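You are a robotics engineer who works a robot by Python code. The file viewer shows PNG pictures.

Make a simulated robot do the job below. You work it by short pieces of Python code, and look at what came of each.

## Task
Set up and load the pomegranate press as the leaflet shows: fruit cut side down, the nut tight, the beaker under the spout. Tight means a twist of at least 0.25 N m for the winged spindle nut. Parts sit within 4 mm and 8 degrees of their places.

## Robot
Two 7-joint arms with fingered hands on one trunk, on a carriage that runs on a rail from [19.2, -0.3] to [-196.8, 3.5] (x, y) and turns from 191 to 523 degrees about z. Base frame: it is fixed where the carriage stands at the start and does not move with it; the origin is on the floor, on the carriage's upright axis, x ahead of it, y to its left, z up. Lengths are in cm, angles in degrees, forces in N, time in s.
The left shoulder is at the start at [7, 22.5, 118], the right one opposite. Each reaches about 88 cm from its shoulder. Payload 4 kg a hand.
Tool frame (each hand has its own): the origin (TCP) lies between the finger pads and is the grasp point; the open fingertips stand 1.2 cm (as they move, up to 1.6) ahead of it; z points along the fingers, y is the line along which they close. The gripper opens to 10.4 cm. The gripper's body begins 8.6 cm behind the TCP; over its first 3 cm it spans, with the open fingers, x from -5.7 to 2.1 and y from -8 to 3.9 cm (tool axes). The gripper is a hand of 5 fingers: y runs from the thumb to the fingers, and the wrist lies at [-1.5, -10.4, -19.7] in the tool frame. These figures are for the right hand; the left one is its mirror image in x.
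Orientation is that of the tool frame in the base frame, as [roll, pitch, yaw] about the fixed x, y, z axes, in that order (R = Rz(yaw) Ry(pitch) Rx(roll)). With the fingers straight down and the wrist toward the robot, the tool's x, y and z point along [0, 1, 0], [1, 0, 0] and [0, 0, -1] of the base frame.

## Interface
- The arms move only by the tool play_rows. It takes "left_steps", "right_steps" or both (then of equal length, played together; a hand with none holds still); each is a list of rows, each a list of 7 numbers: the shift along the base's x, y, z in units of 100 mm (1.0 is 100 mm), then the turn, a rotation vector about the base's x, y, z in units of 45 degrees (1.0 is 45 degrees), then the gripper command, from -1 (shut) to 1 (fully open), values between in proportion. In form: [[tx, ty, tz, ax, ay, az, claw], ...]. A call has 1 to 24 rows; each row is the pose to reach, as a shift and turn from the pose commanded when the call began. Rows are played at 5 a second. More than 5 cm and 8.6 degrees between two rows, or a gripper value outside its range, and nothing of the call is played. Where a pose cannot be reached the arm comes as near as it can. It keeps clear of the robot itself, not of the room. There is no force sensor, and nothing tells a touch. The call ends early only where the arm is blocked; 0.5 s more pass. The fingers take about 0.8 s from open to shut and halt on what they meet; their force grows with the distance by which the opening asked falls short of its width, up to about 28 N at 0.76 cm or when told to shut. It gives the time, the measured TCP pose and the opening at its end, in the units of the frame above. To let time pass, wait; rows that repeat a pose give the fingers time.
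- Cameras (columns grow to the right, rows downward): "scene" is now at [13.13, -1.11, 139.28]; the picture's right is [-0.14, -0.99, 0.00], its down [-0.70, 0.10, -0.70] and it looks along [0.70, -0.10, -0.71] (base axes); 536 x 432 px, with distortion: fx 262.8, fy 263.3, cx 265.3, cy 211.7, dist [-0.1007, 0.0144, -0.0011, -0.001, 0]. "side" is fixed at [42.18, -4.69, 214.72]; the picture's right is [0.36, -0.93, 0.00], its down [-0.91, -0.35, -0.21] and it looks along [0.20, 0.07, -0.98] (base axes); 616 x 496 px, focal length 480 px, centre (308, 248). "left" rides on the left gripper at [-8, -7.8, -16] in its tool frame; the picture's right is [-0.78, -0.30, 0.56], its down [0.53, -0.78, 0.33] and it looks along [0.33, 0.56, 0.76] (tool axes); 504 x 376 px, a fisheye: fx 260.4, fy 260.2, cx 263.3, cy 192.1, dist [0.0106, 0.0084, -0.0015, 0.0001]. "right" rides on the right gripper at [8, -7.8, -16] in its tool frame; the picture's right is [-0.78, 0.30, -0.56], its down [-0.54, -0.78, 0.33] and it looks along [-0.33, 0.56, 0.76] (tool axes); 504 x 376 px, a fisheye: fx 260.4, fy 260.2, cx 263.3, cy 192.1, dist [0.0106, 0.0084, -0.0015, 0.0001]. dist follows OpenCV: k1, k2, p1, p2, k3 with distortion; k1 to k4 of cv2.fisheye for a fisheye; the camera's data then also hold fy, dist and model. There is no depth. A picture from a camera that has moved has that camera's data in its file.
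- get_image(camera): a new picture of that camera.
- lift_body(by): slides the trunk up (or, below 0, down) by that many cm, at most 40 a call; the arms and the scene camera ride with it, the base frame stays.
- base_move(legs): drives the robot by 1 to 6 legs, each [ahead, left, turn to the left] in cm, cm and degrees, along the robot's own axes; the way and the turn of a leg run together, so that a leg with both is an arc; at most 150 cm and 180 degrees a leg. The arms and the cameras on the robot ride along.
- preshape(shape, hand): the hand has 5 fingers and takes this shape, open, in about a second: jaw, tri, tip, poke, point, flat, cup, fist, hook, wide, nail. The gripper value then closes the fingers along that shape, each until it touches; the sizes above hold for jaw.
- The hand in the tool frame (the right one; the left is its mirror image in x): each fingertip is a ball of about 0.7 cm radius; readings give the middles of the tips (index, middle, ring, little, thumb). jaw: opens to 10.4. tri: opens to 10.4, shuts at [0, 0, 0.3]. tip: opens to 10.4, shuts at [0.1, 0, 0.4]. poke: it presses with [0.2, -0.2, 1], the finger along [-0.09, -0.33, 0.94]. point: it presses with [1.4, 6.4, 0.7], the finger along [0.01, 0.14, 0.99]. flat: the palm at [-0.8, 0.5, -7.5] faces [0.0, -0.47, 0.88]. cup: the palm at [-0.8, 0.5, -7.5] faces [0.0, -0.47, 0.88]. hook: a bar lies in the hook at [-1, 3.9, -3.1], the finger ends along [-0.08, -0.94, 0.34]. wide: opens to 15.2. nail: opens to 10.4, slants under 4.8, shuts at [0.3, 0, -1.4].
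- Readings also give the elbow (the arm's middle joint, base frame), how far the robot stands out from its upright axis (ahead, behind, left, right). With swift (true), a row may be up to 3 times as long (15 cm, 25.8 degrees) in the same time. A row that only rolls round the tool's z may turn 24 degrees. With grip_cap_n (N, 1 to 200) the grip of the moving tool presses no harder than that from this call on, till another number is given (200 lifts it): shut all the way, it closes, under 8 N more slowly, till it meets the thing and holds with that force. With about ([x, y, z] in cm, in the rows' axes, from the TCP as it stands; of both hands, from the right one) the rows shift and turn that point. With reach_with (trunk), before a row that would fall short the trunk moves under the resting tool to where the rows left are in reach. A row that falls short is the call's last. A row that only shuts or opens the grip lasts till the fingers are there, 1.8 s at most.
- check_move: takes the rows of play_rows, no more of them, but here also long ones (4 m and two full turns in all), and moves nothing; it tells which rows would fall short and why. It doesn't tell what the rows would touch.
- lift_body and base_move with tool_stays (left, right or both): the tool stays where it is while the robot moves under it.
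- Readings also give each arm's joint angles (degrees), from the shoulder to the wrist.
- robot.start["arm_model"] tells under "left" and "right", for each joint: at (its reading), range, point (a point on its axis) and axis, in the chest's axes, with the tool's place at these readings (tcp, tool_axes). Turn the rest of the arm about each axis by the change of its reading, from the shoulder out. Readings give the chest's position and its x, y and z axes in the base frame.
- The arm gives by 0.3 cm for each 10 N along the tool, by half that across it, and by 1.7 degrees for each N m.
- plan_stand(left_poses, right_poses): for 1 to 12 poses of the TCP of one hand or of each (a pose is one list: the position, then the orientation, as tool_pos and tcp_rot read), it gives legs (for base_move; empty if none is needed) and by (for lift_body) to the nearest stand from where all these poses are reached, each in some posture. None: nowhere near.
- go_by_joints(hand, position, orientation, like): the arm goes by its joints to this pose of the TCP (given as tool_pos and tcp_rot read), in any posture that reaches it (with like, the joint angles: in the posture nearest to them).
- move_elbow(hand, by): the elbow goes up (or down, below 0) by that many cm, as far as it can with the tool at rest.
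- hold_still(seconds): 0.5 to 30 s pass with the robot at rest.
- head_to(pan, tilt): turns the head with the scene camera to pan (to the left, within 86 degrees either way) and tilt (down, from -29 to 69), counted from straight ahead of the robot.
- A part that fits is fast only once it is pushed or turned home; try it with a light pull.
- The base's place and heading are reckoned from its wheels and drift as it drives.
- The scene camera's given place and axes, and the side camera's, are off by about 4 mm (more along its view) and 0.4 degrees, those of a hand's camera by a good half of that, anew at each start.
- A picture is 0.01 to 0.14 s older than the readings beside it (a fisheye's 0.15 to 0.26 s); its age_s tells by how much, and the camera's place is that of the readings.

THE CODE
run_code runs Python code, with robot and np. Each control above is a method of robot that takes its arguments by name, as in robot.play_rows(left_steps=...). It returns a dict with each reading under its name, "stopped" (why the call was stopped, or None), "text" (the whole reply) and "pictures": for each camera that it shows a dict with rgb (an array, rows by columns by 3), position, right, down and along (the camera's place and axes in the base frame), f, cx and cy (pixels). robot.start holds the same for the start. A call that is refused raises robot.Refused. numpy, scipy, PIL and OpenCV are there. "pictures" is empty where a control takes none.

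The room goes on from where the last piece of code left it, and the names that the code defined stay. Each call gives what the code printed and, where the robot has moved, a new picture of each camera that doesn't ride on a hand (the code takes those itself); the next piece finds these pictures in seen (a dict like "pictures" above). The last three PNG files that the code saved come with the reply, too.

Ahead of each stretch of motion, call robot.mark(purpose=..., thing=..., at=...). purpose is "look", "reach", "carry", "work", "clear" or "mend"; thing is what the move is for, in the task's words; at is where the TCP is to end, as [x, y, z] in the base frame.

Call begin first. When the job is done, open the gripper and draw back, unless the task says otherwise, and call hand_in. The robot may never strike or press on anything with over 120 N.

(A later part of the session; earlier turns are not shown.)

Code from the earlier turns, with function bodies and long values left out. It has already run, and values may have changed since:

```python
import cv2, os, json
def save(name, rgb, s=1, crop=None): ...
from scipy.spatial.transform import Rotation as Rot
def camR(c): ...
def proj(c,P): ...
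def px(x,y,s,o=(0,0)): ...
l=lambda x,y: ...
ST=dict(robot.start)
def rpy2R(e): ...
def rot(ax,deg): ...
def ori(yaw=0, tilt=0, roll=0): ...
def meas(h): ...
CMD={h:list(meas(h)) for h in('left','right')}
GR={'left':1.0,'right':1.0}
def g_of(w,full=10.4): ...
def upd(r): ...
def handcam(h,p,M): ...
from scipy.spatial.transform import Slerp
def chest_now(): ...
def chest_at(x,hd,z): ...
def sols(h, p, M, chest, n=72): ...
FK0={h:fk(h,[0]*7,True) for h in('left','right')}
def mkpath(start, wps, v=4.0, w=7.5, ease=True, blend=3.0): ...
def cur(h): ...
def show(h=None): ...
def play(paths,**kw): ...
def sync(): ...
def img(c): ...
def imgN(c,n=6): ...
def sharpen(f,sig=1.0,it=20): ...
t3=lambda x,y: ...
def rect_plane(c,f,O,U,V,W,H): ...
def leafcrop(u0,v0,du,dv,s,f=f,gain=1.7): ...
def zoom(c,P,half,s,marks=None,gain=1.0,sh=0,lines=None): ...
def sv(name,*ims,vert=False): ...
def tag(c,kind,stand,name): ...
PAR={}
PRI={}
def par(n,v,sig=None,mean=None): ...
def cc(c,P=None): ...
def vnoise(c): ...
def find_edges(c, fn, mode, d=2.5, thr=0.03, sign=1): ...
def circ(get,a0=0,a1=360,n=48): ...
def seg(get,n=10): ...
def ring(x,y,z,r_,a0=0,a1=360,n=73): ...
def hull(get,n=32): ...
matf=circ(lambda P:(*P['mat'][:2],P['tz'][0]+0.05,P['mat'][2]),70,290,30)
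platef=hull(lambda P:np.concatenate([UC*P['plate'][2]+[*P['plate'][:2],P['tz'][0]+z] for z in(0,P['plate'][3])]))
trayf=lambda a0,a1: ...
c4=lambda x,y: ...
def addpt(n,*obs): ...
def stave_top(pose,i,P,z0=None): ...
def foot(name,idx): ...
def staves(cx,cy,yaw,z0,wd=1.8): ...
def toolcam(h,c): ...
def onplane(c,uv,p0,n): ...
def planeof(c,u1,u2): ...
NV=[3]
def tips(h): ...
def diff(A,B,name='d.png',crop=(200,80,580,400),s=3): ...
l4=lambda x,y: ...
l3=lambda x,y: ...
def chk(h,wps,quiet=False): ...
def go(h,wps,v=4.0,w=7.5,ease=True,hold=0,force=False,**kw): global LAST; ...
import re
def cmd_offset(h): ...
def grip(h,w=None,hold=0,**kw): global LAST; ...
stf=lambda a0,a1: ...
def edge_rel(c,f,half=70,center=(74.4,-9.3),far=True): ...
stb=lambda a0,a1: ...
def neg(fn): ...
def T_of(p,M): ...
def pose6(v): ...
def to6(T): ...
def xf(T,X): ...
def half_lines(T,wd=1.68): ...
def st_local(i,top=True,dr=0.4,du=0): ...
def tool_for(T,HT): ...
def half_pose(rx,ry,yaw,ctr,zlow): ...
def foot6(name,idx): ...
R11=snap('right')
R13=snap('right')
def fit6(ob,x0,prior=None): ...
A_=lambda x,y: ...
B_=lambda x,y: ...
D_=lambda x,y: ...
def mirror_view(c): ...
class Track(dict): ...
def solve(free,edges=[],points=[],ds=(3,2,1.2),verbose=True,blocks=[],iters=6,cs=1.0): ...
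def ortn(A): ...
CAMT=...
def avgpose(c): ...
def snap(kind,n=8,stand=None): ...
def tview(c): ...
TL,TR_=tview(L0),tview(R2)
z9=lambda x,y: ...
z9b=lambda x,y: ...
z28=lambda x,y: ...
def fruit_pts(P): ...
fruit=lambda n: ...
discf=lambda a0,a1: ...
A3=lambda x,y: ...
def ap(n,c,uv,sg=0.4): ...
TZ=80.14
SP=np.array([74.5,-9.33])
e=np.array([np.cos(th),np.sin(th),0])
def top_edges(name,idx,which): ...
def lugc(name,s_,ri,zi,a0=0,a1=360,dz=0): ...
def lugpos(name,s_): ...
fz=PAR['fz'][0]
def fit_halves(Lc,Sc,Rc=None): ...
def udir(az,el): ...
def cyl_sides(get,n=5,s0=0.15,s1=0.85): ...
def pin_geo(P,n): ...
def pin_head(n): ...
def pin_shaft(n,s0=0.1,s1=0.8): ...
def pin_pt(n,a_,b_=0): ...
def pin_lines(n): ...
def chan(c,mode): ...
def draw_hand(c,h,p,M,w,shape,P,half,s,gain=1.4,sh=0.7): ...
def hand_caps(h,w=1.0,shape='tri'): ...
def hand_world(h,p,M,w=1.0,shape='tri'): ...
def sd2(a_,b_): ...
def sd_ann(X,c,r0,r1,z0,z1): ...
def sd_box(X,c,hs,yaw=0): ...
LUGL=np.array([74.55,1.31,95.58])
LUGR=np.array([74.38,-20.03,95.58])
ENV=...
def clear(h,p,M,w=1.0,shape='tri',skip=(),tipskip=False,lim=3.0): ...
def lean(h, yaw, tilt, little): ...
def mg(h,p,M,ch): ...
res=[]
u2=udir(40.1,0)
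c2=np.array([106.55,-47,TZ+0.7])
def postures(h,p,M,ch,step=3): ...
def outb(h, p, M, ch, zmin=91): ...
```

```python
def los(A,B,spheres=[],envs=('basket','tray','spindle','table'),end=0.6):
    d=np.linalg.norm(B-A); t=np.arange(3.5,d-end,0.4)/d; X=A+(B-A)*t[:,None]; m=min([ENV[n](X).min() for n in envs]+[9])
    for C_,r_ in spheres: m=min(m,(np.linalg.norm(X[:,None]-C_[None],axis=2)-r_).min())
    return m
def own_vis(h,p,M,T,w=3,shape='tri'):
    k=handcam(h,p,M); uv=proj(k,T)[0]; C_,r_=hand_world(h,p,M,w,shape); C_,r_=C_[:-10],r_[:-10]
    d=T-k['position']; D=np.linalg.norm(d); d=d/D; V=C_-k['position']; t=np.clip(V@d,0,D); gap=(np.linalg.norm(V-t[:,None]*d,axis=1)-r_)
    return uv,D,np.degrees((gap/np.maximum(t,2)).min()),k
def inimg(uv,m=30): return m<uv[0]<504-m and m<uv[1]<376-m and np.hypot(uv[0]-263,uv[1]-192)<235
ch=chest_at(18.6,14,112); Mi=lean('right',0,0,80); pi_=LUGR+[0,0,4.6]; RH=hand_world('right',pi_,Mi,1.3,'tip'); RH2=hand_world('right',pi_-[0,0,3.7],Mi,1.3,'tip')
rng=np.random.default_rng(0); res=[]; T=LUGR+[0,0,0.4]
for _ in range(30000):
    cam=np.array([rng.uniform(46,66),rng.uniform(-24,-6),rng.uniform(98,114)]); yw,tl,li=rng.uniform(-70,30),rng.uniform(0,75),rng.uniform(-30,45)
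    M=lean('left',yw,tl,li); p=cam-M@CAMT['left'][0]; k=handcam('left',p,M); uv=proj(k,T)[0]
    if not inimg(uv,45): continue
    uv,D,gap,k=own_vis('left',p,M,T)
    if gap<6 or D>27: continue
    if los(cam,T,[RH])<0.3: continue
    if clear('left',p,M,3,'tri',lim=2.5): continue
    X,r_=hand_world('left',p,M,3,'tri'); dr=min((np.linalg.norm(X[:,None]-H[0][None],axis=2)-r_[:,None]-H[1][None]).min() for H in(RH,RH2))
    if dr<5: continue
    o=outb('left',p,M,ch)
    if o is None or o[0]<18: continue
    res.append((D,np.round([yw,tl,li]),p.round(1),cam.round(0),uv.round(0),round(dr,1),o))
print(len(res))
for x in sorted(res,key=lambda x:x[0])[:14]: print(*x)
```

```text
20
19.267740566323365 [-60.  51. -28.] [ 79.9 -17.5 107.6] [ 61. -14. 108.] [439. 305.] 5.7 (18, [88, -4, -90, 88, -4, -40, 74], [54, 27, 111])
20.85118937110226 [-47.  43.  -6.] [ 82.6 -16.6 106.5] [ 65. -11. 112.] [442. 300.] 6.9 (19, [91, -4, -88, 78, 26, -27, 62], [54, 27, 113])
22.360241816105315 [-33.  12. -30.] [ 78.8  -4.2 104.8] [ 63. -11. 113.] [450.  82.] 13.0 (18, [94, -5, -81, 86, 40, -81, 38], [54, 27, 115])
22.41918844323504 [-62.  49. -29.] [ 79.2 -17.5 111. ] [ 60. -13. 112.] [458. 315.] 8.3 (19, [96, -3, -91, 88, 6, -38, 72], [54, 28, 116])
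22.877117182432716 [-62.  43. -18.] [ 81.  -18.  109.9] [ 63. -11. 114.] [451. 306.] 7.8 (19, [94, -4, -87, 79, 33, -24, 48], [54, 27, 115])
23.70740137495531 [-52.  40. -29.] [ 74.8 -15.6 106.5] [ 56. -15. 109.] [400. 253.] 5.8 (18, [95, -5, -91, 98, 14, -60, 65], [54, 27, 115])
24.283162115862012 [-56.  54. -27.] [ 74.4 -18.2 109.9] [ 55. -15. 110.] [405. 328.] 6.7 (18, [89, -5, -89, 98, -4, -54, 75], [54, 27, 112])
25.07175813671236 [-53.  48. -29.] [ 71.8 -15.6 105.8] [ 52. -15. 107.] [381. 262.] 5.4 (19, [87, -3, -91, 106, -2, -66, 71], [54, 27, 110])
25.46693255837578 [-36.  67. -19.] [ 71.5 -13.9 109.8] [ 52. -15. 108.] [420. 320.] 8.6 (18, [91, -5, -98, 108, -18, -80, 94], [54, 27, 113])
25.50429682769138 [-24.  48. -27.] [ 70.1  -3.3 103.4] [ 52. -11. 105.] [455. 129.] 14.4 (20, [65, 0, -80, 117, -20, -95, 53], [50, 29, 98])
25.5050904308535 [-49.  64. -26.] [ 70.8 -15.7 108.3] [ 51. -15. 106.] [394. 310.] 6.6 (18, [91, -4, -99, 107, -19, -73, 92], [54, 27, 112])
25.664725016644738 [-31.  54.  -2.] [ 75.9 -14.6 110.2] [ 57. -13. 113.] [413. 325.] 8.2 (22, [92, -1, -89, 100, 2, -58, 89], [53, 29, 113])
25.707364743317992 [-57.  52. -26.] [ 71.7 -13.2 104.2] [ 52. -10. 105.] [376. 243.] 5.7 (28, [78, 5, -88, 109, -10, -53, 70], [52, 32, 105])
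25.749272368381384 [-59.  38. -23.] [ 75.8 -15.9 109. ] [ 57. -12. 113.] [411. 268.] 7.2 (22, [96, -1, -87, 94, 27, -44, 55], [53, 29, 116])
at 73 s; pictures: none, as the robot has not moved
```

```python
res=[]
for _ in range(60000):
    cam=np.array([rng.uniform(42,60),rng.uniform(-22,-4),rng.uniform(100,118)]); yw,tl,li=rng.uniform(-50,30),rng.uniform(0,70),rng.uniform(-30,45)
    D=np.linalg.norm(cam-T)
    if D>31 or (cam[2]-T[2])/D<0.4: continue
    M=lean('left',yw,tl,li); p=cam-M@CAMT['left'][0]
    if np.hypot(*(p[:2]-SP))<9: continue
    k=handcam('left',p,M); uv=proj(k,T)[0]
    if not inimg(uv,35): continue
    uv,D,gap,k=own_vis('left',p,M,T,2)
    if gap<6: continue
    if los(cam,T,[RH])<0.3: continue
    if clear('left',p,M,2,'tri',lim=3): continue
    o=outb('left',p,M,ch)
    if o is None or o[0]<14: continue
    res.append((round(D,1),np.round([yw,tl,li]),p.round(1),cam.round(0),uv.round(0),o))
print(len(res))
for x in sorted(res,key=lambda x:x[0])[:14]: print(*x)
```

```text
270
20.6 [-44.  49. -17.] [ 79.2 -17.5 107.4] [ 60. -16. 110.] [418. 319.] (16, [92, -6, -91, 89, 4, -50, 79], [54, 26, 113])
21.9 [-48.  40. -18.] [ 78.2 -18.7 106.9] [ 59. -17. 112.] [400. 304.] (14, [94, -8, -89, 86, 19, -48, 65], [54, 25, 114])
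22.1 [-46.  52.  16.] [ 71.6 -24.6 102.1] [ 56. -13. 107.] [242. 333.] (17, [78, -5, -89, 86, -9, -19, 96], [53, 26, 105])
22.4 [-48.  37.  25.] [ 70.5 -25.7 101. ] [ 59. -13. 110.] [213. 324.] (14, [84, -8, -90, 79, 64, -13, 41], [54, 25, 109])
22.6 [-48.  52. -11.] [ 72.7 -22.4 102.5] [ 54. -18. 105.] [294. 316.] (14, [77, -9, -89, 94, -8, -49, 78], [53, 24, 105])
23.3 [-46.  52.   2.] [ 71.4 -23.4 102.2] [ 54. -16. 106.] [265. 321.] (16, [78, -6, -89, 93, -6, -37, 85], [53, 26, 105])
23.6 [-32.  55.   8.] [ 72.3 -21.  103.5] [ 54. -16. 107.] [294. 317.] (17, [77, -5, -90, 97, -14, -49, 93], [53, 26, 105])
23.7 [-33.  44.   3.] [ 73.9 -20.3 104.2] [ 56. -17. 110.] [318. 309.] (15, [86, -7, -89, 94, 9, -53, 83], [54, 25, 110])
23.7 [-44.  40.   3.] [ 72.9 -23.5 103.4] [ 56. -17. 111.] [284. 325.] (14, [90, -9, -91, 88, 20, -38, 77], [54, 24, 112])
23.8 [-37.  49.  24.] [ 70.1 -24.8 102.2] [ 55. -14. 108.] [224. 324.] (17, [78, -6, -89, 91, -5, -27, 98], [53, 26, 105])
23.9 [-30.  43.   9.] [ 75.6 -21.2 105.9] [ 58. -17. 113.] [322. 336.] (14, [92, -8, -90, 89, 15, -46, 88], [54, 25, 113])
23.9 [-39.  53.  -3.] [ 76.2 -18.2 108.5] [ 57. -14. 112.] [379. 339.] (20, [89, -3, -89, 94, 0, -46, 88], [54, 28, 112])
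23.9 [-44.  50.  -5.] [ 72.3 -22.2 104.1] [ 54. -17. 108.] [300. 324.] (15, [84, -8, -90, 95, -2, -49, 83], [54, 25, 108])
24.0 [-38.  42.   4.] [ 74.6 -20.1 104.8] [ 57. -15. 112.] [326. 312.] (17, [93, -5, -92, 91, 17, -42, 83], [54, 26, 113])
at 73 s; pictures: none, as the robot has not moved
```

```python
out=[]
for x in res:
    M=lean('left',*x[1]); X,r_=hand_world('left',x[2],M,2,'tri'); dr=min((np.linalg.norm(X[:,None]-H[0][None],axis=2)-r_[:,None]-H[1][None]).min() for H in(RH,RH2))
    if dr>9: out.append((*x,round(dr,1),clear('left',x[2],M,2,'tri',lim=6)))
for x in sorted(out,key=lambda x:x[0])[:16]: print(*x)
```

```text
27.7 [-41.   2.  42.] [ 52.9 -23.1  90.6] [ 50. -14. 108.] [ 61. 109.] (19, [71, -4, -89, 101, 64, -41, 66], [52, 27, 101]) 10.2 {'basket': 5.92, 'hoop': 5.67, 'tray': 3.97}
27.8 [-17.   2. -17.] [ 68.   -2.  102.7] [ 56. -11. 115.] [380.  56.] (14, [94, -2, -77, 100, 53, -100, 58], [53, 28, 115]) 14.6 {'basket': 3.4, 'hoop': 5.85, 'spindle': 4.45}
28.4 [-16.   7. -15.] [ 67.4  -3.3 103. ] [ 55. -12. 115.] [381.  77.] (14, [94, -3, -77, 103, 50, -100, 62], [54, 28, 115]) 14.0 {'basket': 3.97, 'spindle': 4.25}
28.5 [-19.   7. -16.] [ 67.9  -2.1 102.5] [ 55. -10. 115.] [381.  67.] (18, [94, 1, -79, 105, 49, -96, 61], [53, 30, 115]) 14.7 {'basket': 3.38, 'hoop': 5.82, 'spindle': 4.69}
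28.7 [-34.   3.  45.] [ 53.8 -23.1  92.5] [ 50. -14. 109.] [ 93. 111.] (20, [73, -3, -89, 104, 52, -42, 82], [52, 27, 102]) 10.1 {'basket': 5.17, 'hoop': 4.92, 'tray': 4.56}
29.1 [-0. 15.  2.] [ 71.   -0.3 103.8] [ 59.  -8. 118.] [465. 142.] (23, [95, 7, -80, 107, 46, -91, 83], [52, 33, 115]) 17.6 {'basket': 4.42}
29.4 [-18.   6.  44.] [ 55.7 -21.5  91.6] [ 48. -14. 108.] [158.  94.] (21, [70, -2, -91, 111, 28, -54, 106], [52, 28, 101]) 10.0 {'basket': 4.04, 'hoop': 3.79, 'tray': 3.43}
29.4 [-41.   6.  22.] [ 56.  -20.3  90.8] [ 48. -15. 108.] [112. 146.] (17, [79, -5, -90, 104, 53, -54, 69], [53, 26, 106]) 9.2 {'basket': 3.5, 'hoop': 3.41, 'tray': 3.91}
29.5 [-1. 12.  4.] [ 68.3  -2.2 102.6] [ 57.  -9. 117.] [428. 130.] (22, [94, 5, -80, 109, 49, -92, 86], [53, 33, 115]) 15.7 {'basket': 3.41, 'hoop': 5.75, 'spindle': 5.74}
29.6 [-1.  7. -2.] [ 67.7   0.4 102.7] [ 58.  -8. 117.] [445.  94.] (18, [96, 6, -80, 108, 54, -96, 82], [52, 33, 116]) 18.3 {'basket': 3.8}
29.7 [-3. 10.  3.] [ 64.6 -10.5 102.2] [ 54. -17. 117.] [344. 145.] (14, [94, -9, -80, 103, 48, -98, 89], [54, 24, 115]) 9.4 {'basket': 3.33, 'hoop': 5.67, 'spindle': 4.62}
29.7 [-4.  5. 36.] [ 57.8 -19.3  93.5] [ 49. -16. 110.] [218. 103.] (16, [78, -6, -91, 113, 29, -73, 117], [53, 26, 105]) 9.3 {'basket': 3.39, 'hoop': 3.58, 'tray': 4.56}
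29.8 [-10.  17.  -9.] [ 67.5  -0.8 103.2] [ 54.  -9. 115.] [426.  95.] (17, [94, 4, -80, 113, 42, -98, 76], [53, 32, 114]) 17.0 {'basket': 4.43}
29.8 [-15.   1.  36.] [ 54.6 -20.2  90.4] [ 47. -15. 108.] [166.  71.] (18, [72, -4, -90, 112, 34, -66, 104], [52, 26, 101]) 11.8 {'basket': 5.11, 'hoop': 4.86, 'tray': 3.85}
29.9 [-40.   5.  26.] [ 55.9 -20.6  93. ] [ 49. -15. 110.] [118. 154.] (18, [85, -5, -91, 104, 59, -48, 72], [54, 27, 109]) 9.2 {'basket': 3.35, 'hoop': 3.92, 'tray': 5.3}
29.9 [-27.  18. -21.] [ 68.1  -2.4 103.7] [ 52.  -9. 113.] [386.  86.] (21, [93, 3, -81, 113, 38, -93, 59], [53, 31, 114]) 14.9 {'basket': 4.42, 'spindle': 4.93}
at 73 s; pictures: none, as the robot has not moved
```

```python
for p,M in[((78,-36,100),ori(0,10,10)),((78,-36,98),ori(-10,5,20)),((80,-38,98),ori(-20,5,10)),((77,-33,99),ori(0,5,25)),((79,-35,97),ori(-15,0,25))]:
    p=np.array(p,float); uv,D,gap,k=own_vis('right',p,M,LUGR); print(p,uv,round(D,1),k['position'],clear('right',p,M,3,'tip',lim=5),outb('right',p,M,chest_now()),outb('right',p,M,ch))
PO=np.array([68,-2.5,103.8]); MO=lean('left',-22,15,-17); uv,D,gap,k=own_vis('left',PO,MO,LUGR,2); print(uv,D,gap,k['position'],los(k['position'],LUGR+[0,0.5,0.1],[RH]),outb('left',PO,MO,chest_now()),outb('left',PO,MO,ch))
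print(own_vis('left',PO,MO,np.array([90.66,-35.15,81]),2)[:3],own_vis('left',PO,MO,LUGR+[0,0,5],2)[:3])
```

```text
[ 78. -36. 100.] [ 54.58 203.9 ] 23.8 [ 67.34 -30.9  115.53] {} (29, [100, 53, -96, 95, -101, 46, -143], [35, -54, 116]) (29, [57, 102, -54, 113, -100, 46, -143], [35, -54, 116])
[ 78. -36.  98.] [ 55.54 237.35] 23.6 [ 69.18 -32.37 115.02] {} (39, [98, 53, -96, 93, -99, 45, -132], [35, -54, 115]) (32, [59, 102, -58, 112, -98, 44, -132], [35, -54, 116])
[ 80. -38.  98.] [  4.95 283.21] 21.4 [ 73.04 -30.04 114.4 ] {} (49, [97, 47, -93, 91, -115, 59, -120], [38, -53, 115]) (32, [38, 97, -35, 111, -114, 60, -118], [39, -53, 115])
[ 77. -33.  99.] [107.28 225.45] 25.0 [ 67.67 -32.51 116.13] {} (23, [87, 53, -81, 92, -89, 49, -148], [35, -54, 111]) (23, [120, 100, -110, 110, -89, 53, -148], [36, -54, 109])
[ 79. -35.  97.] [ 65.76 270.5 ] 23.2 [ 71.59 -32.51 114.88] {} (44, [96, 51, -95, 90, -96, 47, -127], [37, -53, 114]) (34, [52, 99, -53, 109, -96, 45, -126], [37, -54, 115])
[393.45  91.08] 29.984441918813303 42.01797199802918 [ 53.29  -9.85 114.3 ] 0.05176920298267061 (4, [94, 32, -78, 131, 47, -110, 73], [63, 29, 115]) (20, [94, 2, -79, 110, 43, -95, 62], [53, 31, 115])
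(array([409.66,  62.76]), np.float64(56.087810969487705), np.float64(42.32010648236724)) (array([365.34,  62.1 ]), np.float64(27.14502310339911), np.float64(41.507417492151895))
at 73 s; pictures: none, as the robot has not moved
```

```python
p,M,g=cur('right'); pl,Ml,gl=cur('left')
wr=[(p+[0,0,0.1],M,g_of(2.8)),(p+[-0.6,-0.3,5],M,g_of(2.8),2.0),(np.array([69,-24,104.]),ori(3,10,10),g_of(3)),(np.array([78,-36,98.5]),ori(-10,5,20),g_of(3))]
wl=[(pl+e*1.2+[0,0,0.3],Ml,-1,0.6)]
assert chk('right',wr)
robot.mark(purpose='clear',thing='basket half with the green hoops',at=[78,-36,98.5])
pr=mkpath(cur('right'),wr); play({'right':pr+[pr[-1]]*2,'left':mkpath(cur('left'),wl)})
L21=snap('left'); S21=snap('side'); R21=snap('right'); C21=snap('scene')
eds=[(L21,top_edges('B3',range(4,12),'io+-'),'wood'),(L21,top_edges('G3',[0,1,2,10,9,8,7,6],'io+-'),'wood'),(S21,top_edges('B3',range(12),'o+-'),'wood'),(S21,top_edges('G3',range(12),'o+-'),'wood'),(L21,fruit('fB'),'red',1.0),(L21,trayf(45,140),'red',0.6),
     (R21,top_edges('B3',range(0,4),'io+-'),'wood'),(R21,top_edges('G3',range(9,12),'io+-'),'wood'),(R21,discf(-100,0),'wood')]
solve(['B3','G3','v_'+L21['name'],'v_'+R21['name']],eds,[],ds=(3,2,1.5))
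print('left lugs',lugpos('B3',1),lugpos('G3',-1),'right lugs',lugpos('B3',-1),lugpos('G3',1))
def lugl(s_): return [ring(*lugpos('G3',s_),fz+PAR['lg'][2],0.9),ring(*lugpos('G3',s_),fz+PAR['lg'][2]-1.5,0.9),ring(*lugpos('G3',s_),fz+PAR['lg'][2]-3.05,0.9)]
sv('a.png',zoom(cc(L21),LUGL-[0,0,1],(28,28),10,sh=0.9,gain=2.2,lines=lugl(-1)),zoom(cc(R21),LUGR-[0,0,1],(28,28),10,sh=0.7,gain=2,lines=lugl(1)),zoom(cc(R21),LUGR-[0,0,1],(28,28),10,sh=0.7,gain=2))
sv('b.png',zoom(cc(S21),(*SP,95),(60,55),7,gain=1.3),zoom(cc(C21),(*SP,92),(60,55),7,gain=1.3))
```

```text
every row is in reach
right pos [ 77.88 -36.19  98.4 ] rpy [174.5, -20.0, 81.9] w 2.96 | err [-0.12 -0.19 -0.1 ] 0.2 deg q [75.4, 50.8, -63.6, 92.9, -109.4, 60.3, -137.3] elb [35.91, -53.34, 107.24]
left pos [84.53 -2.78 93.1 ] rpy [174.2, 27.8, 27.1] w 0.0 | err [-0.09  0.14  0.01] 0.2 deg q [75.8, 36.1, -69.0, 64.8, 114.2, -65.6, -19.2] elb [61.74, 31.56, 105.98]
B3 [74.32 -9.4  -1.11] +- [0.01 0.01 0.08]
G3 [ 74.4   -9.39 179.5 ] +- [0.02 0.01 0.08]
edges Le60:77/0.24 Le60:57/0.25 Si61:83/0.13 Si61:84/0.37 Le60:24/0.61 Le60:27/0.38 Ri62:40/0.12 Ri62:13/0.24 Ri62:16/0.24
left lugs [74.53  1.27] [74.49  1.29] right lugs [ 74.12 -20.07] [ 74.31 -20.06]
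zoom origin (382, 275) s 10
zoom origin (33, 214) s 10
zoom origin (33, 214) s 10
zoom origin (308, 181) s 7
zoom origin (153, 152) s 7
at 76 s; pictures: scene, side, a.png, b.png
```

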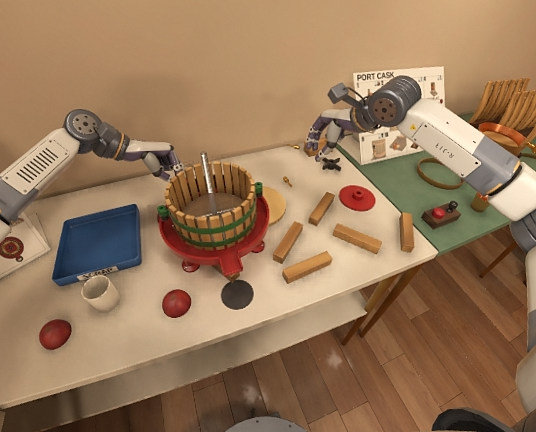

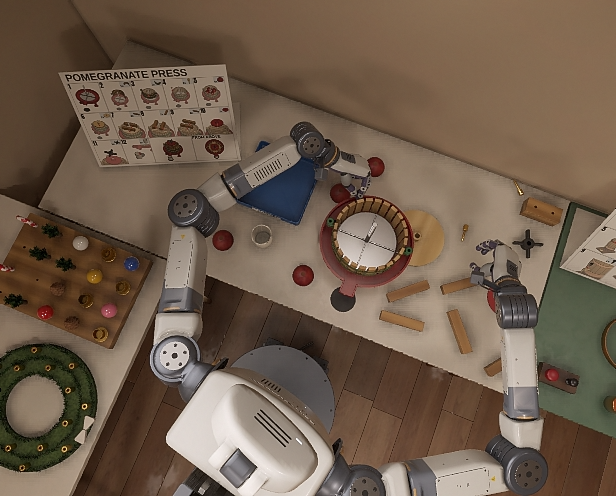

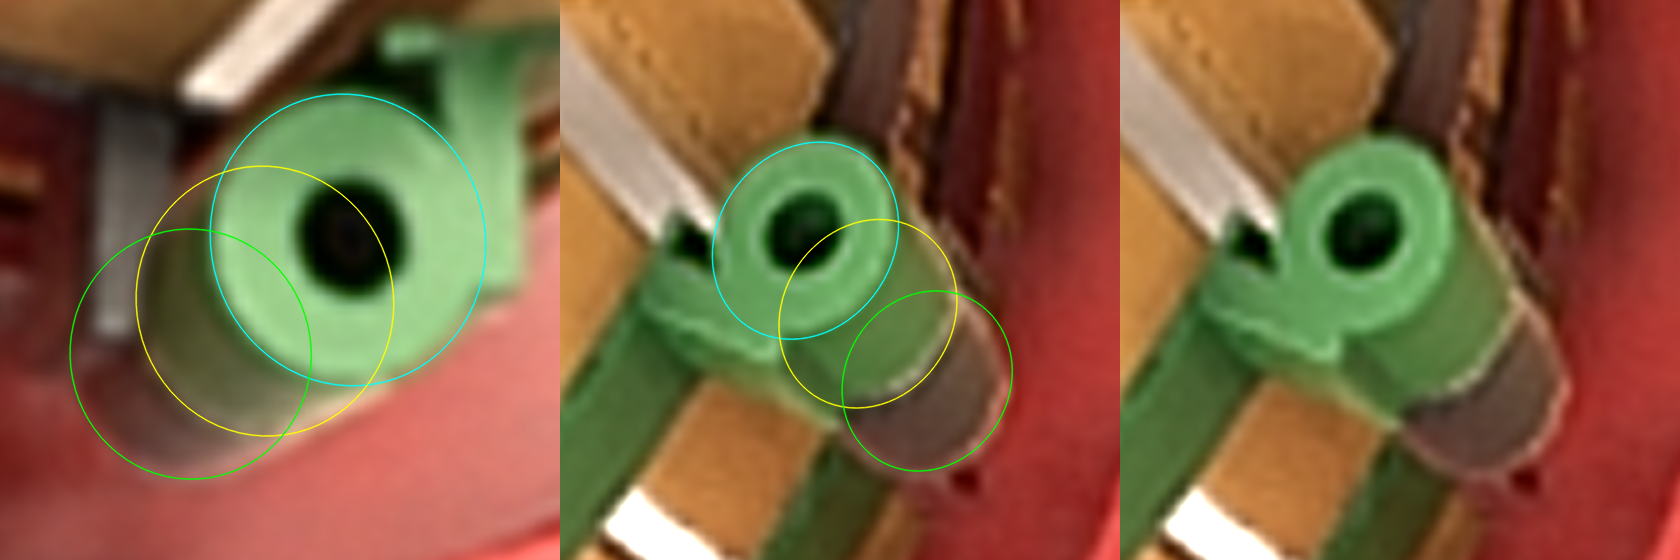

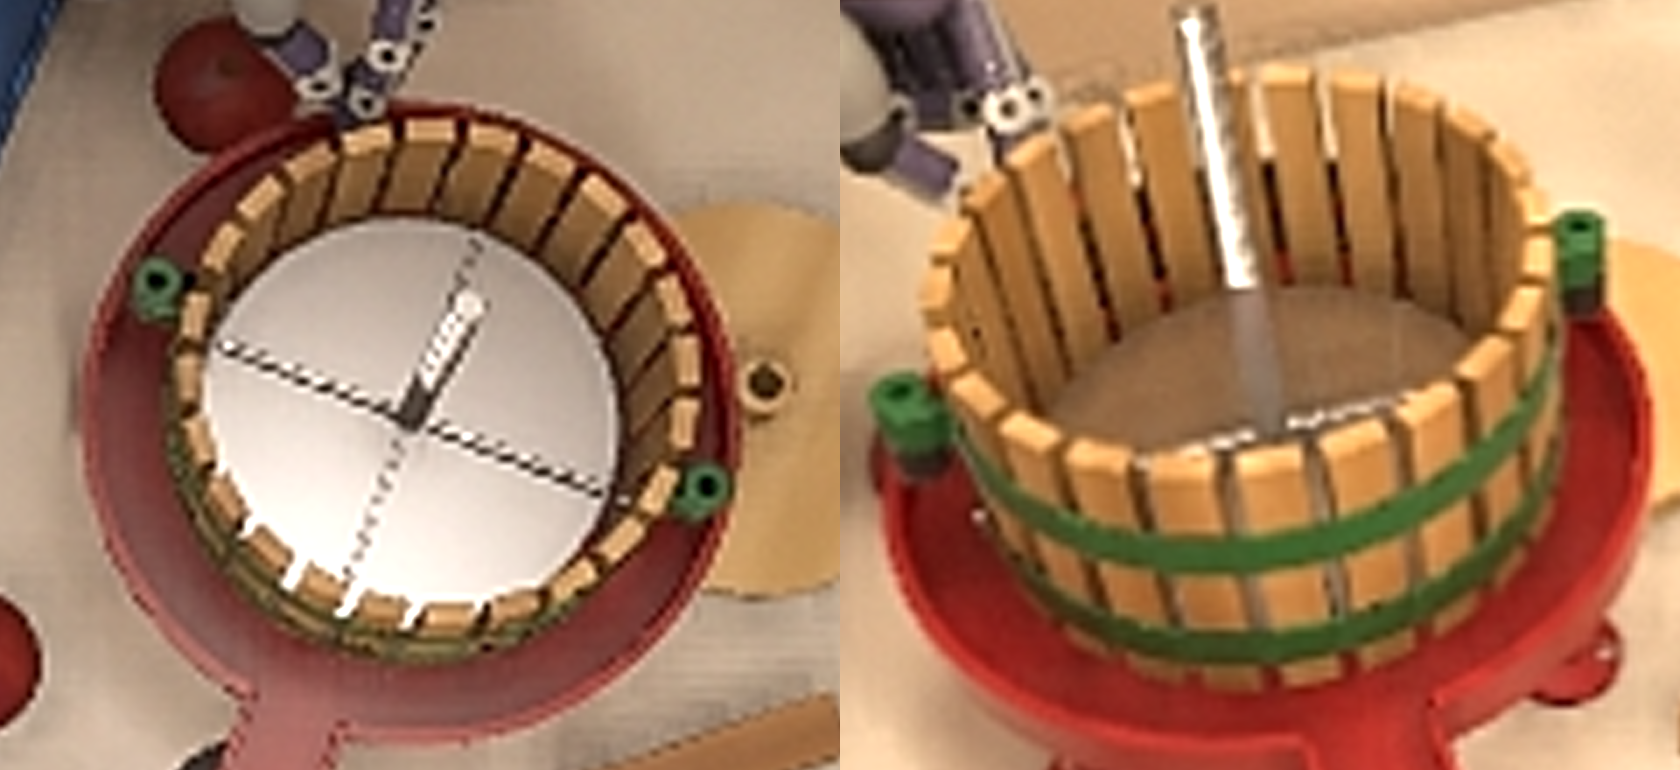

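```python
robot.mark(purpose='clear',thing='basket half with the black hoops',at=[72,10,105])
pl,Ml,gl=cur('left')
go('left',[(pl+[0.8,0.8,7],Ml,g_of(1),3.0),(np.array([80,7,105.]),lean('left',-40,10,10),g_of(2)),(np.array([72,10,105.]),lean('left',-25,15,-5),g_of(2))])
robot.mark(purpose='reach',thing='pin',at=[90.7,-35.2,81.2])
r_=upd(robot.base_move(legs=[[0,0,27.5]],tool_stays='both')); print(r_['stopped'],ST['robot x, y, heading'],ST['chest position']); show()
r_=upd(robot.preshape(shape='tip',hand='right')); GR['right']=1.0; print(ST['right_fingertips'],ST['right_gripper_width'])
def resync():
    for h in CMD:
        CMD[h]=list(meas(h)); o=cmd_offset(h); CMD[h][0]=CMD[h][0]+o; print(h,'cmd offset',o)
resync()
STAND=2; par('stand2',np.zeros(3),[.3,.3,.5])
L22=snap('left'); S22=snap('side'); R22=snap('right'); C22=snap('scene')
save('a.png',R22['rgb'],2); save('b.png',L22['rgb'],2)
```

```text
left pos [ 71.93  10.07 105.03] rpy [164.6, -4.6, 66.2] w 1.96 | err [-0.07  0.07  0.03] 0.4 deg q [95.3, 68.7, -75.1, 134.4, 59.9, -76.1, 55.7] elb [51.41, 46.71, 113.93]
None [18.6, -0.13, 14.4] [18.53, -0.33, 112.18]
left pos [ 71.87  10.7  104.93] rpy [164.9, -5.0, 66.7] w 1.96 | err [-0.13  0.7  -0.07] 0.4 deg q [95.2, 29.4, -79.1, 112.5, 58.3, -67.5, 48.6] elb [45.06, 45.5, 115.44]
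right pos [ 78.35 -35.52  98.41] rpy [174.5, -20.1, 82.8] w 2.96 | err [ 0.35  0.48 -0.09] 1.0 deg q [63.4, 101.4, -61.7, 111.4, -97.2, 45.4, -133.8] elb [35.33, -53.77, 115.24]
[[0.09, 5.81, 0.22], [-0.88, -0.58, -4.22], [-2.48, -0.75, -5.52], [-3.72, -0.79, -6.27], [-0.03, -5.83, 0.17]] 9.74
left cmd offset [-0.05 -0.08  0.12]
right cmd offset [ 0.02 -0.02  0.14]
at 90 s; pictures: scene, side, a.png, b.png
```

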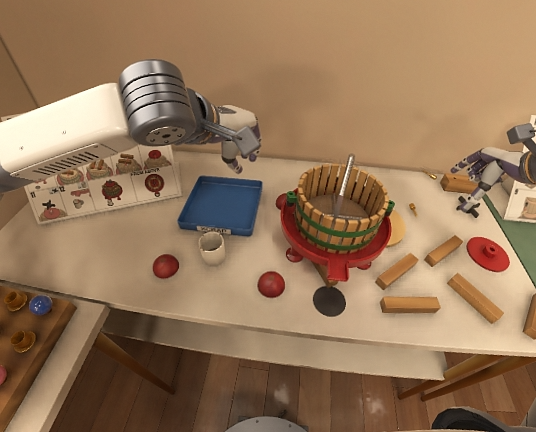

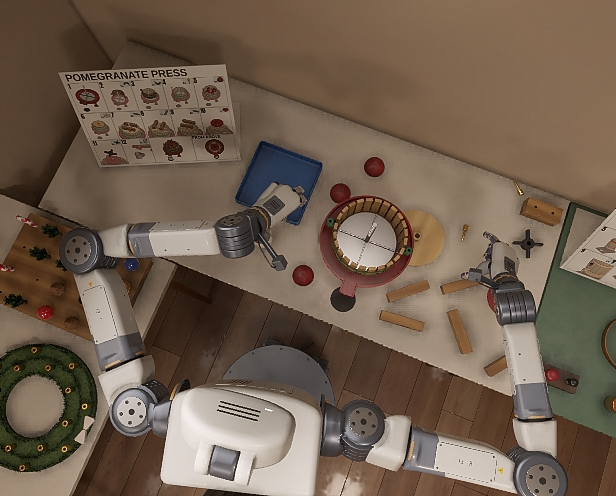

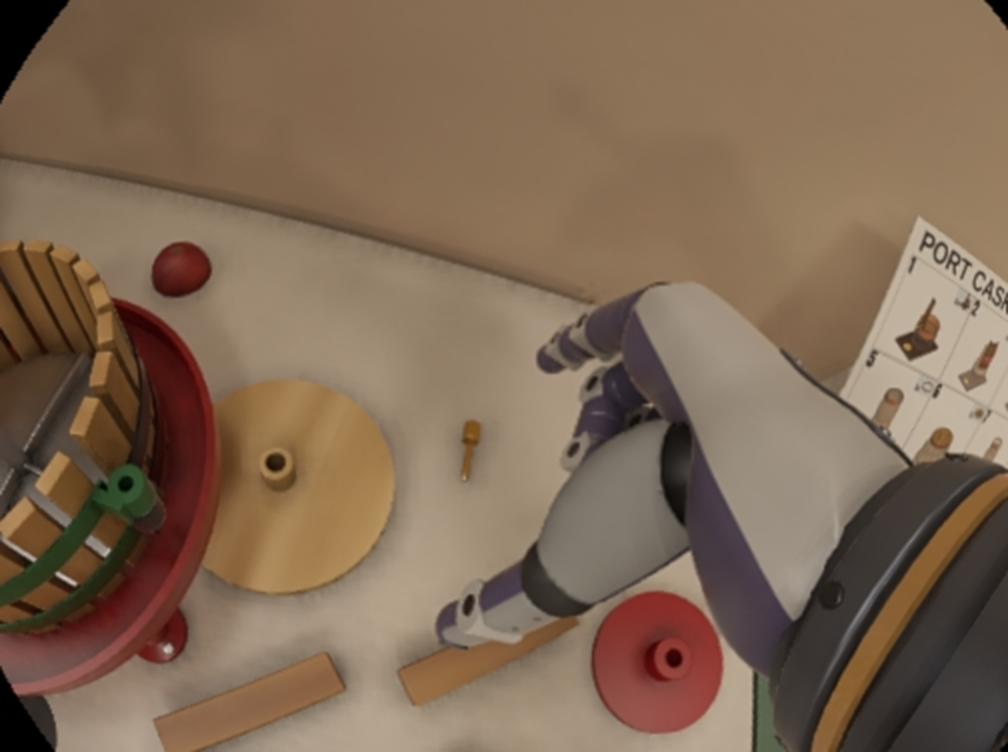

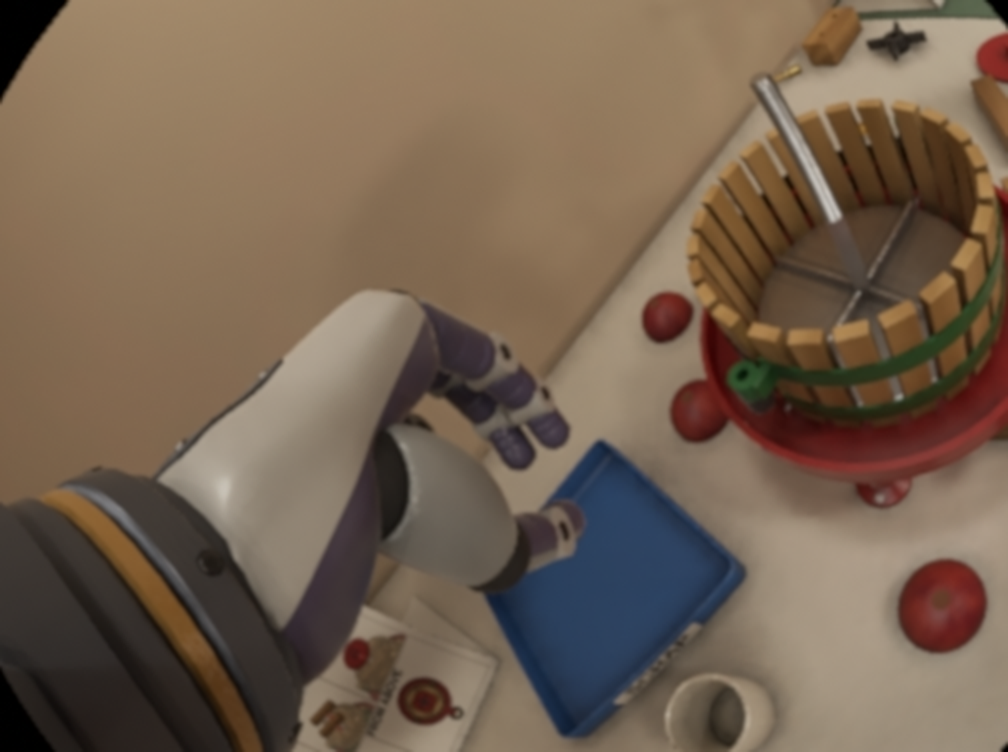

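```python
def meas_raw(h): return np.array(ST[h+'_tool_pos'],float), rpy2R(ST[h+'_tcp_rot'])
SOFF=np.zeros(3)
def s2w(p,M):
    Z=rot('z',SOFF[2]); o=np.array([18.6,0,0]); return o+Z@(p-o)+[SOFF[0],SOFF[1],0],Z@M
def w2s(p,M):
    Z=rot('z',SOFF[2]); o=np.array([18.6,0,0]); return o+Z.T@(np.array(p,float)-o-[SOFF[0],SOFF[1],0]),Z.T@M
def meas(h): return s2w(*meas_raw(h))
def chest_now(): return s2w(np.array(ST['chest position'],float), ortn(np.array(ST['chest axes'],float).T))
def torows(base,path):
    p0,M0=w2s(*base); out=[]
    for p,M,g in path:
        p,M=w2s(p,M); out.append([*((p-p0)/10),*(Rot.from_matrix(M@M0.T).as_rotvec(degrees=True)/45),float(np.clip(g,-1,1))])
    return out
def cmd_offset(h):
    t=robot.check_move(**{h+'_steps':[[0,0,0,0,0,0,GR[h]]]})['text']; F=np.array(json.loads(re.search(r'\[\[.*\]\]',t).group(0))); p,M=w2s(*CMD[h])
    return (F-(np.array(ST[h+'_fingertips'])@M.T+p)).mean(0)
def set_stand(v):
    global SOFF
    raw={h:w2s(*CMD[h]) for h in CMD}; SOFF=np.array(v,float)
    for h in CMD: CMD[h]=list(s2w(*raw[h]))
def snap(kind,n=8):
    c=imgN(kind,n if kind in('left','right') else 1); NV[0]+=1; tag(c,kind,-1 if kind=='side' else STAND,kind[0].upper()+kind[1]+str(NV[0])); vnoise(c)
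    if kind in('left','right'): c['tcp']=meas_raw(kind); c['tips']=np.array(ST[kind+'_fingertips']); avgpose(c)
    return c
PAR['stand2']=np.array([0.3,-0.2,-0.6])
rim=lambda c,w='io+-':[(c,top_edges('B3',range(12),w),'wood'),(c,top_edges('G3',range(12),w),'wood')]
pts=[(R22,lambda P:P['p_dh'],l(276,460),1.0),(R22,lambda P:np.array([*lugpos('G3',1),95.58]),l(126,483),1.0),(R22,lambda P:P['p_hub'],l(673,657),1.0),(L22,lambda P:np.array([*lugpos('G3',-1),95.58]),l(742,379),1.0),(C22,lambda P:np.array([*P['mat'][:2],TZ]),np.array([329.5,301.3]),1.0)]
solve(['stand2'],[],pts,cs=5)
eds=[(C22,matf,'dark'),(C22,platef,'red'),(C22,fruit('fC'),'red',1),(C22,fruit('fD'),'red',1),(R22,platef,'red'),(R22,discf(-170,20),'wood'),(R22,fruit('fA'),'red',1),(R22,top_edges('B3',range(0,4),'io+-'),'wood'),(R22,top_edges('G3',range(10,12),'io+-'),'wood'),
     (L22,fruit('fC'),'red',1),(L22,fruit('fA'),'red',1),(L22,top_edges('G3',range(0,6),'io+-'),'wood'),(L22,top_edges('B3',range(6,12),'io+-'),'wood'),(R22,pin_head('pin1'),'nb')]
solve(['stand2']+['v_'+c['name'] for c in(C22,R22,L22)],eds,pts,ds=(3,1.5)); print([PAR['v_'+c['name']] for c in(C22,R22,L22)])
set_stand(PAR['stand2']); show()
sv('a.png',zoom(cc(R22),(170,230),(130,70),6,lines=pin_lines('pin1')+lugl(1)+[ring(*PAR['disc'][:2],TZ+PAR['disc'][3],PAR['disc'][2])],sh=0.7,gain=1.3))
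```

```text
stand2 [-0.02  0.07 -0.13] +- [0.08 0.16 0.16]
points Ri66:0.6 Ri66:1.5 Ri66:0.1 Le64:2.1 Sc67:0.9
stand2 [-0.09 -0.09  0.08] +- [0.04 0.06 0.05]
edges Sc67:30/0.13 Sc67:32/0.12 Sc67:24/0.24 Sc67:24/0.14 Ri66:32/0.56 Ri66:12/0.25 Ri66:24/0.56 Ri66:40/0.14 Ri66:14/0.31 Le64:24/0.25 Le64:24/0.50 Le64:57/0.24 Le64:58/0.24 Ri66:10/0.62
points Ri66:0.6 Ri66:1.0 Ri66:1.0 Le64:1.9 Sc67:1.1
[array([ 0.06, -0.01,  0.03, -0.01, -0.04, -0.03]), array([-0.04, -0.04, -0.07, -0.05, -0.02, -0.  ]), array([-0.03, -0.04, -0.05, -0.04,  0.02,  0.06])]
left pos [ 71.78  10.72 104.92] rpy [164.9, -5.0, 66.7] w 1.96 | err [ 0.05  0.08 -0.12] 0.0 deg q [95.1, 29.5, -79.1, 112.5, 58.3, -67.5, 48.6] elb [45.06, 45.5, 115.44]
right pos [ 78.32 -35.51  98.42] rpy [174.5, -20.1, 82.8] w 9.74 | err [-0.02  0.02 -0.14] 0.0 deg q [63.4, 101.4, -61.7, 111.4, -97.2, 45.4, -133.8] elb [35.33, -53.77, 115.24]
zoom origin (40, 160) s 6
at 90 s; pictures: a.png
```

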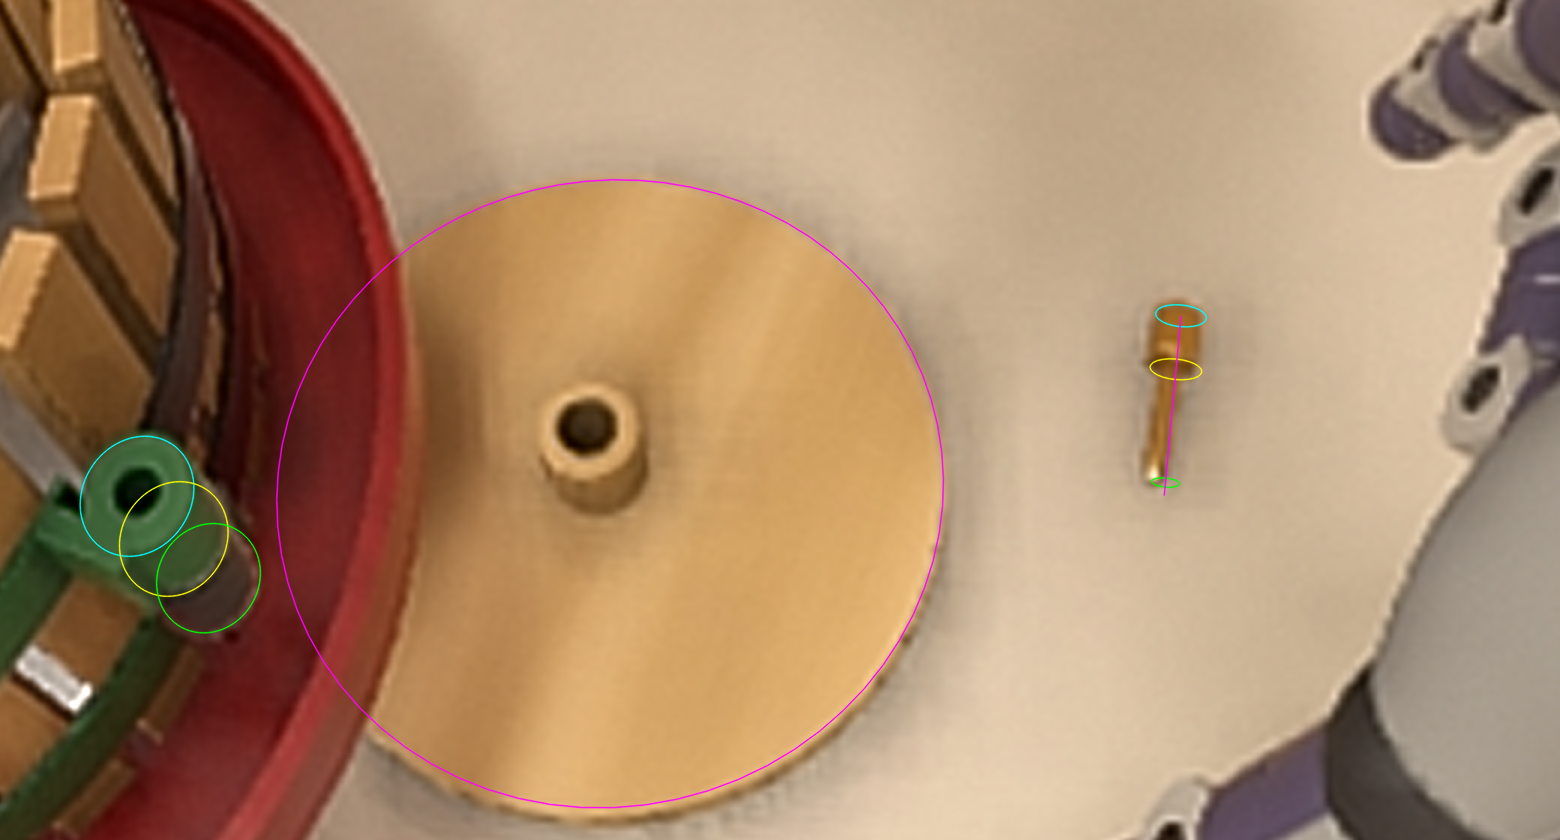

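```python
PRI['pin1']=(np.array([90.6,-35.1,TZ+0.72,185,-6]),np.array([1,1,0.1,30,1]))
z6=lambda x,y:px(x,y,6,(40,160))
pp1=[(R11,pin_pt('pin1',-1),px(445,192,14,(214,309))),(R11,pin_pt('pin1',1,1),px(362,753,14,(214,309))),(R13,pin_pt('pin1',-1),px(1255-784,237,14,(175,283))),(R13,pin_pt('pin1',1,1),px(1155-784,697,14,(175,283))),(R22,pin_pt('pin1',-1),z6(1178,313)),(R22,pin_pt('pin1',1,1),z6(1152,485))]
solve(['pin1']+['v_'+c['name'] for c in(R11,R13,R22)],[(c,f_('pin1'),'nb',0.4) for c in(R11,R13,R22) for f_ in(pin_head,pin_shaft)]+[(R22,discf(-170,20),'wood'),(R11,discf(-60,20),'wood'),(R13,discf(-60,20),'wood')],pp1,ds=(2,1.2))
AL=-10; Mk=lean('right',-83,0,AL); pk=np.array([*PAR['pin1'][:2],TZ+0.72])-Mk@[0.05,0,0.3]
Mi=lean('right',3,0,80+6)
print(pk,clear('right',pk,Mk,2.4,'tip',tipskip=True))
mid=Slerp([0,1],Rot.from_matrix([Mk,Mi]))(0.5).as_matrix()
chk('right',[(pk+[0,0,4],Mk,0),(pk,Mk,0),(pk+[0,0,6],Mk,0),(np.array([82,-31,99.]),mid,0),(LUGR+[0,-3,7],Mi,0),(LUGR+[0,0,5],Mi,0),(LUGR+[0,0,0.8],Mi,0)])
```

```text
pin1 [ 90.6  -35.02  80.8  184.7   -4.06] +- [0.04 0.04 0.07 0.45 0.79]
edges Ri26:10/0.16 Ri26:14/0.19 Ri30:10/0.08 Ri30:14/0.19 Ri66:10/0.19 Ri66:14/0.44 Ri66:11/0.13 Ri26:16/0.16 Ri30:16/0.06
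points Ri26:0.6 Ri26:0.3 Ri30:0.1 Ri30:0.1 Ri66:0.4 Ri66:0.7
[ 90.6  -35.02  81.16] {'table': 1.63}
every row is in reach
at 92 s; pictures: scene, side
```

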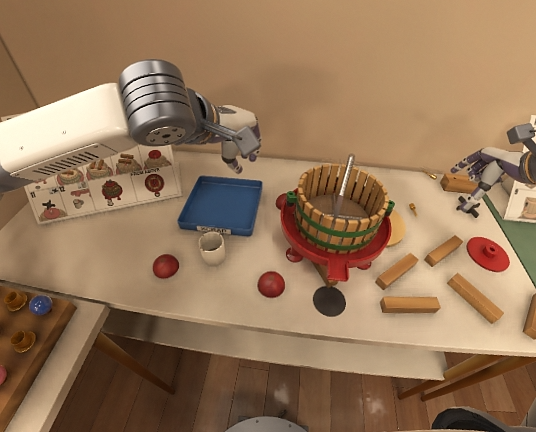

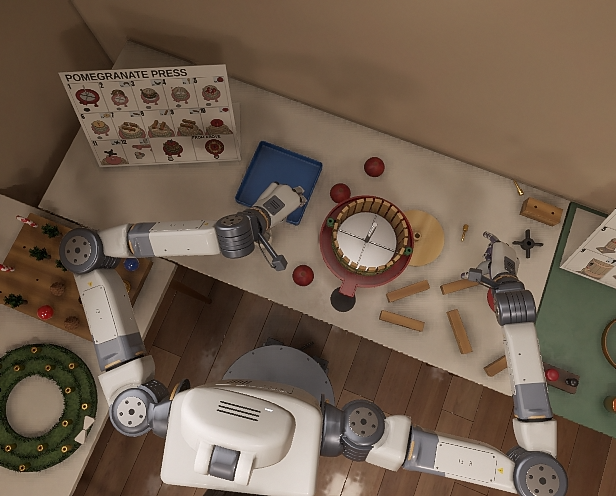

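```python
robot.mark(purpose='reach',thing='pin',at=[float(x) for x in pk])
go('right',[(np.array([88,-35.5,91.]),lean('right',-65,2,-3),g_of(3)),(pk+[0,0,4.5],Mk,g_of(2.5)),(pk+[0,0,1.8],Mk,g_of(2.5),1.5)],hold=2)
R23=snap('right'); print(ST['right_fingertips'],tips('right')[[0,4]])
sv('a.png',zoom(cc(R23),(250,225),(75,60),9,lines=pin_lines('pin1'),marks=tips('right')[[0,4]],sh=0.7,gain=1.3))
```

```text
right pos [ 90.58 -34.91  82.77] rpy [-179.8, 10.0, 7.0] w 2.4 | err [-0.02  0.11 -0.19] 0.2 deg q [74.4, 42.8, -76.1, 51.6, -134.6, 103.4, -80.6] elb [61.17, -34.94, 105.64]
[[0.04, 2.1, 0.43], [-0.88, -0.4, -4.72], [-2.48, -0.75, -5.52], [-3.63, -0.76, -6.14], [-0.07, -1.96, 0.34]] [[ 90.8  -37.    82.33]
 [ 90.21 -32.98  82.45]]
zoom origin (175, 165) s 9
at 96 s; pictures: scene, side, a.png
```

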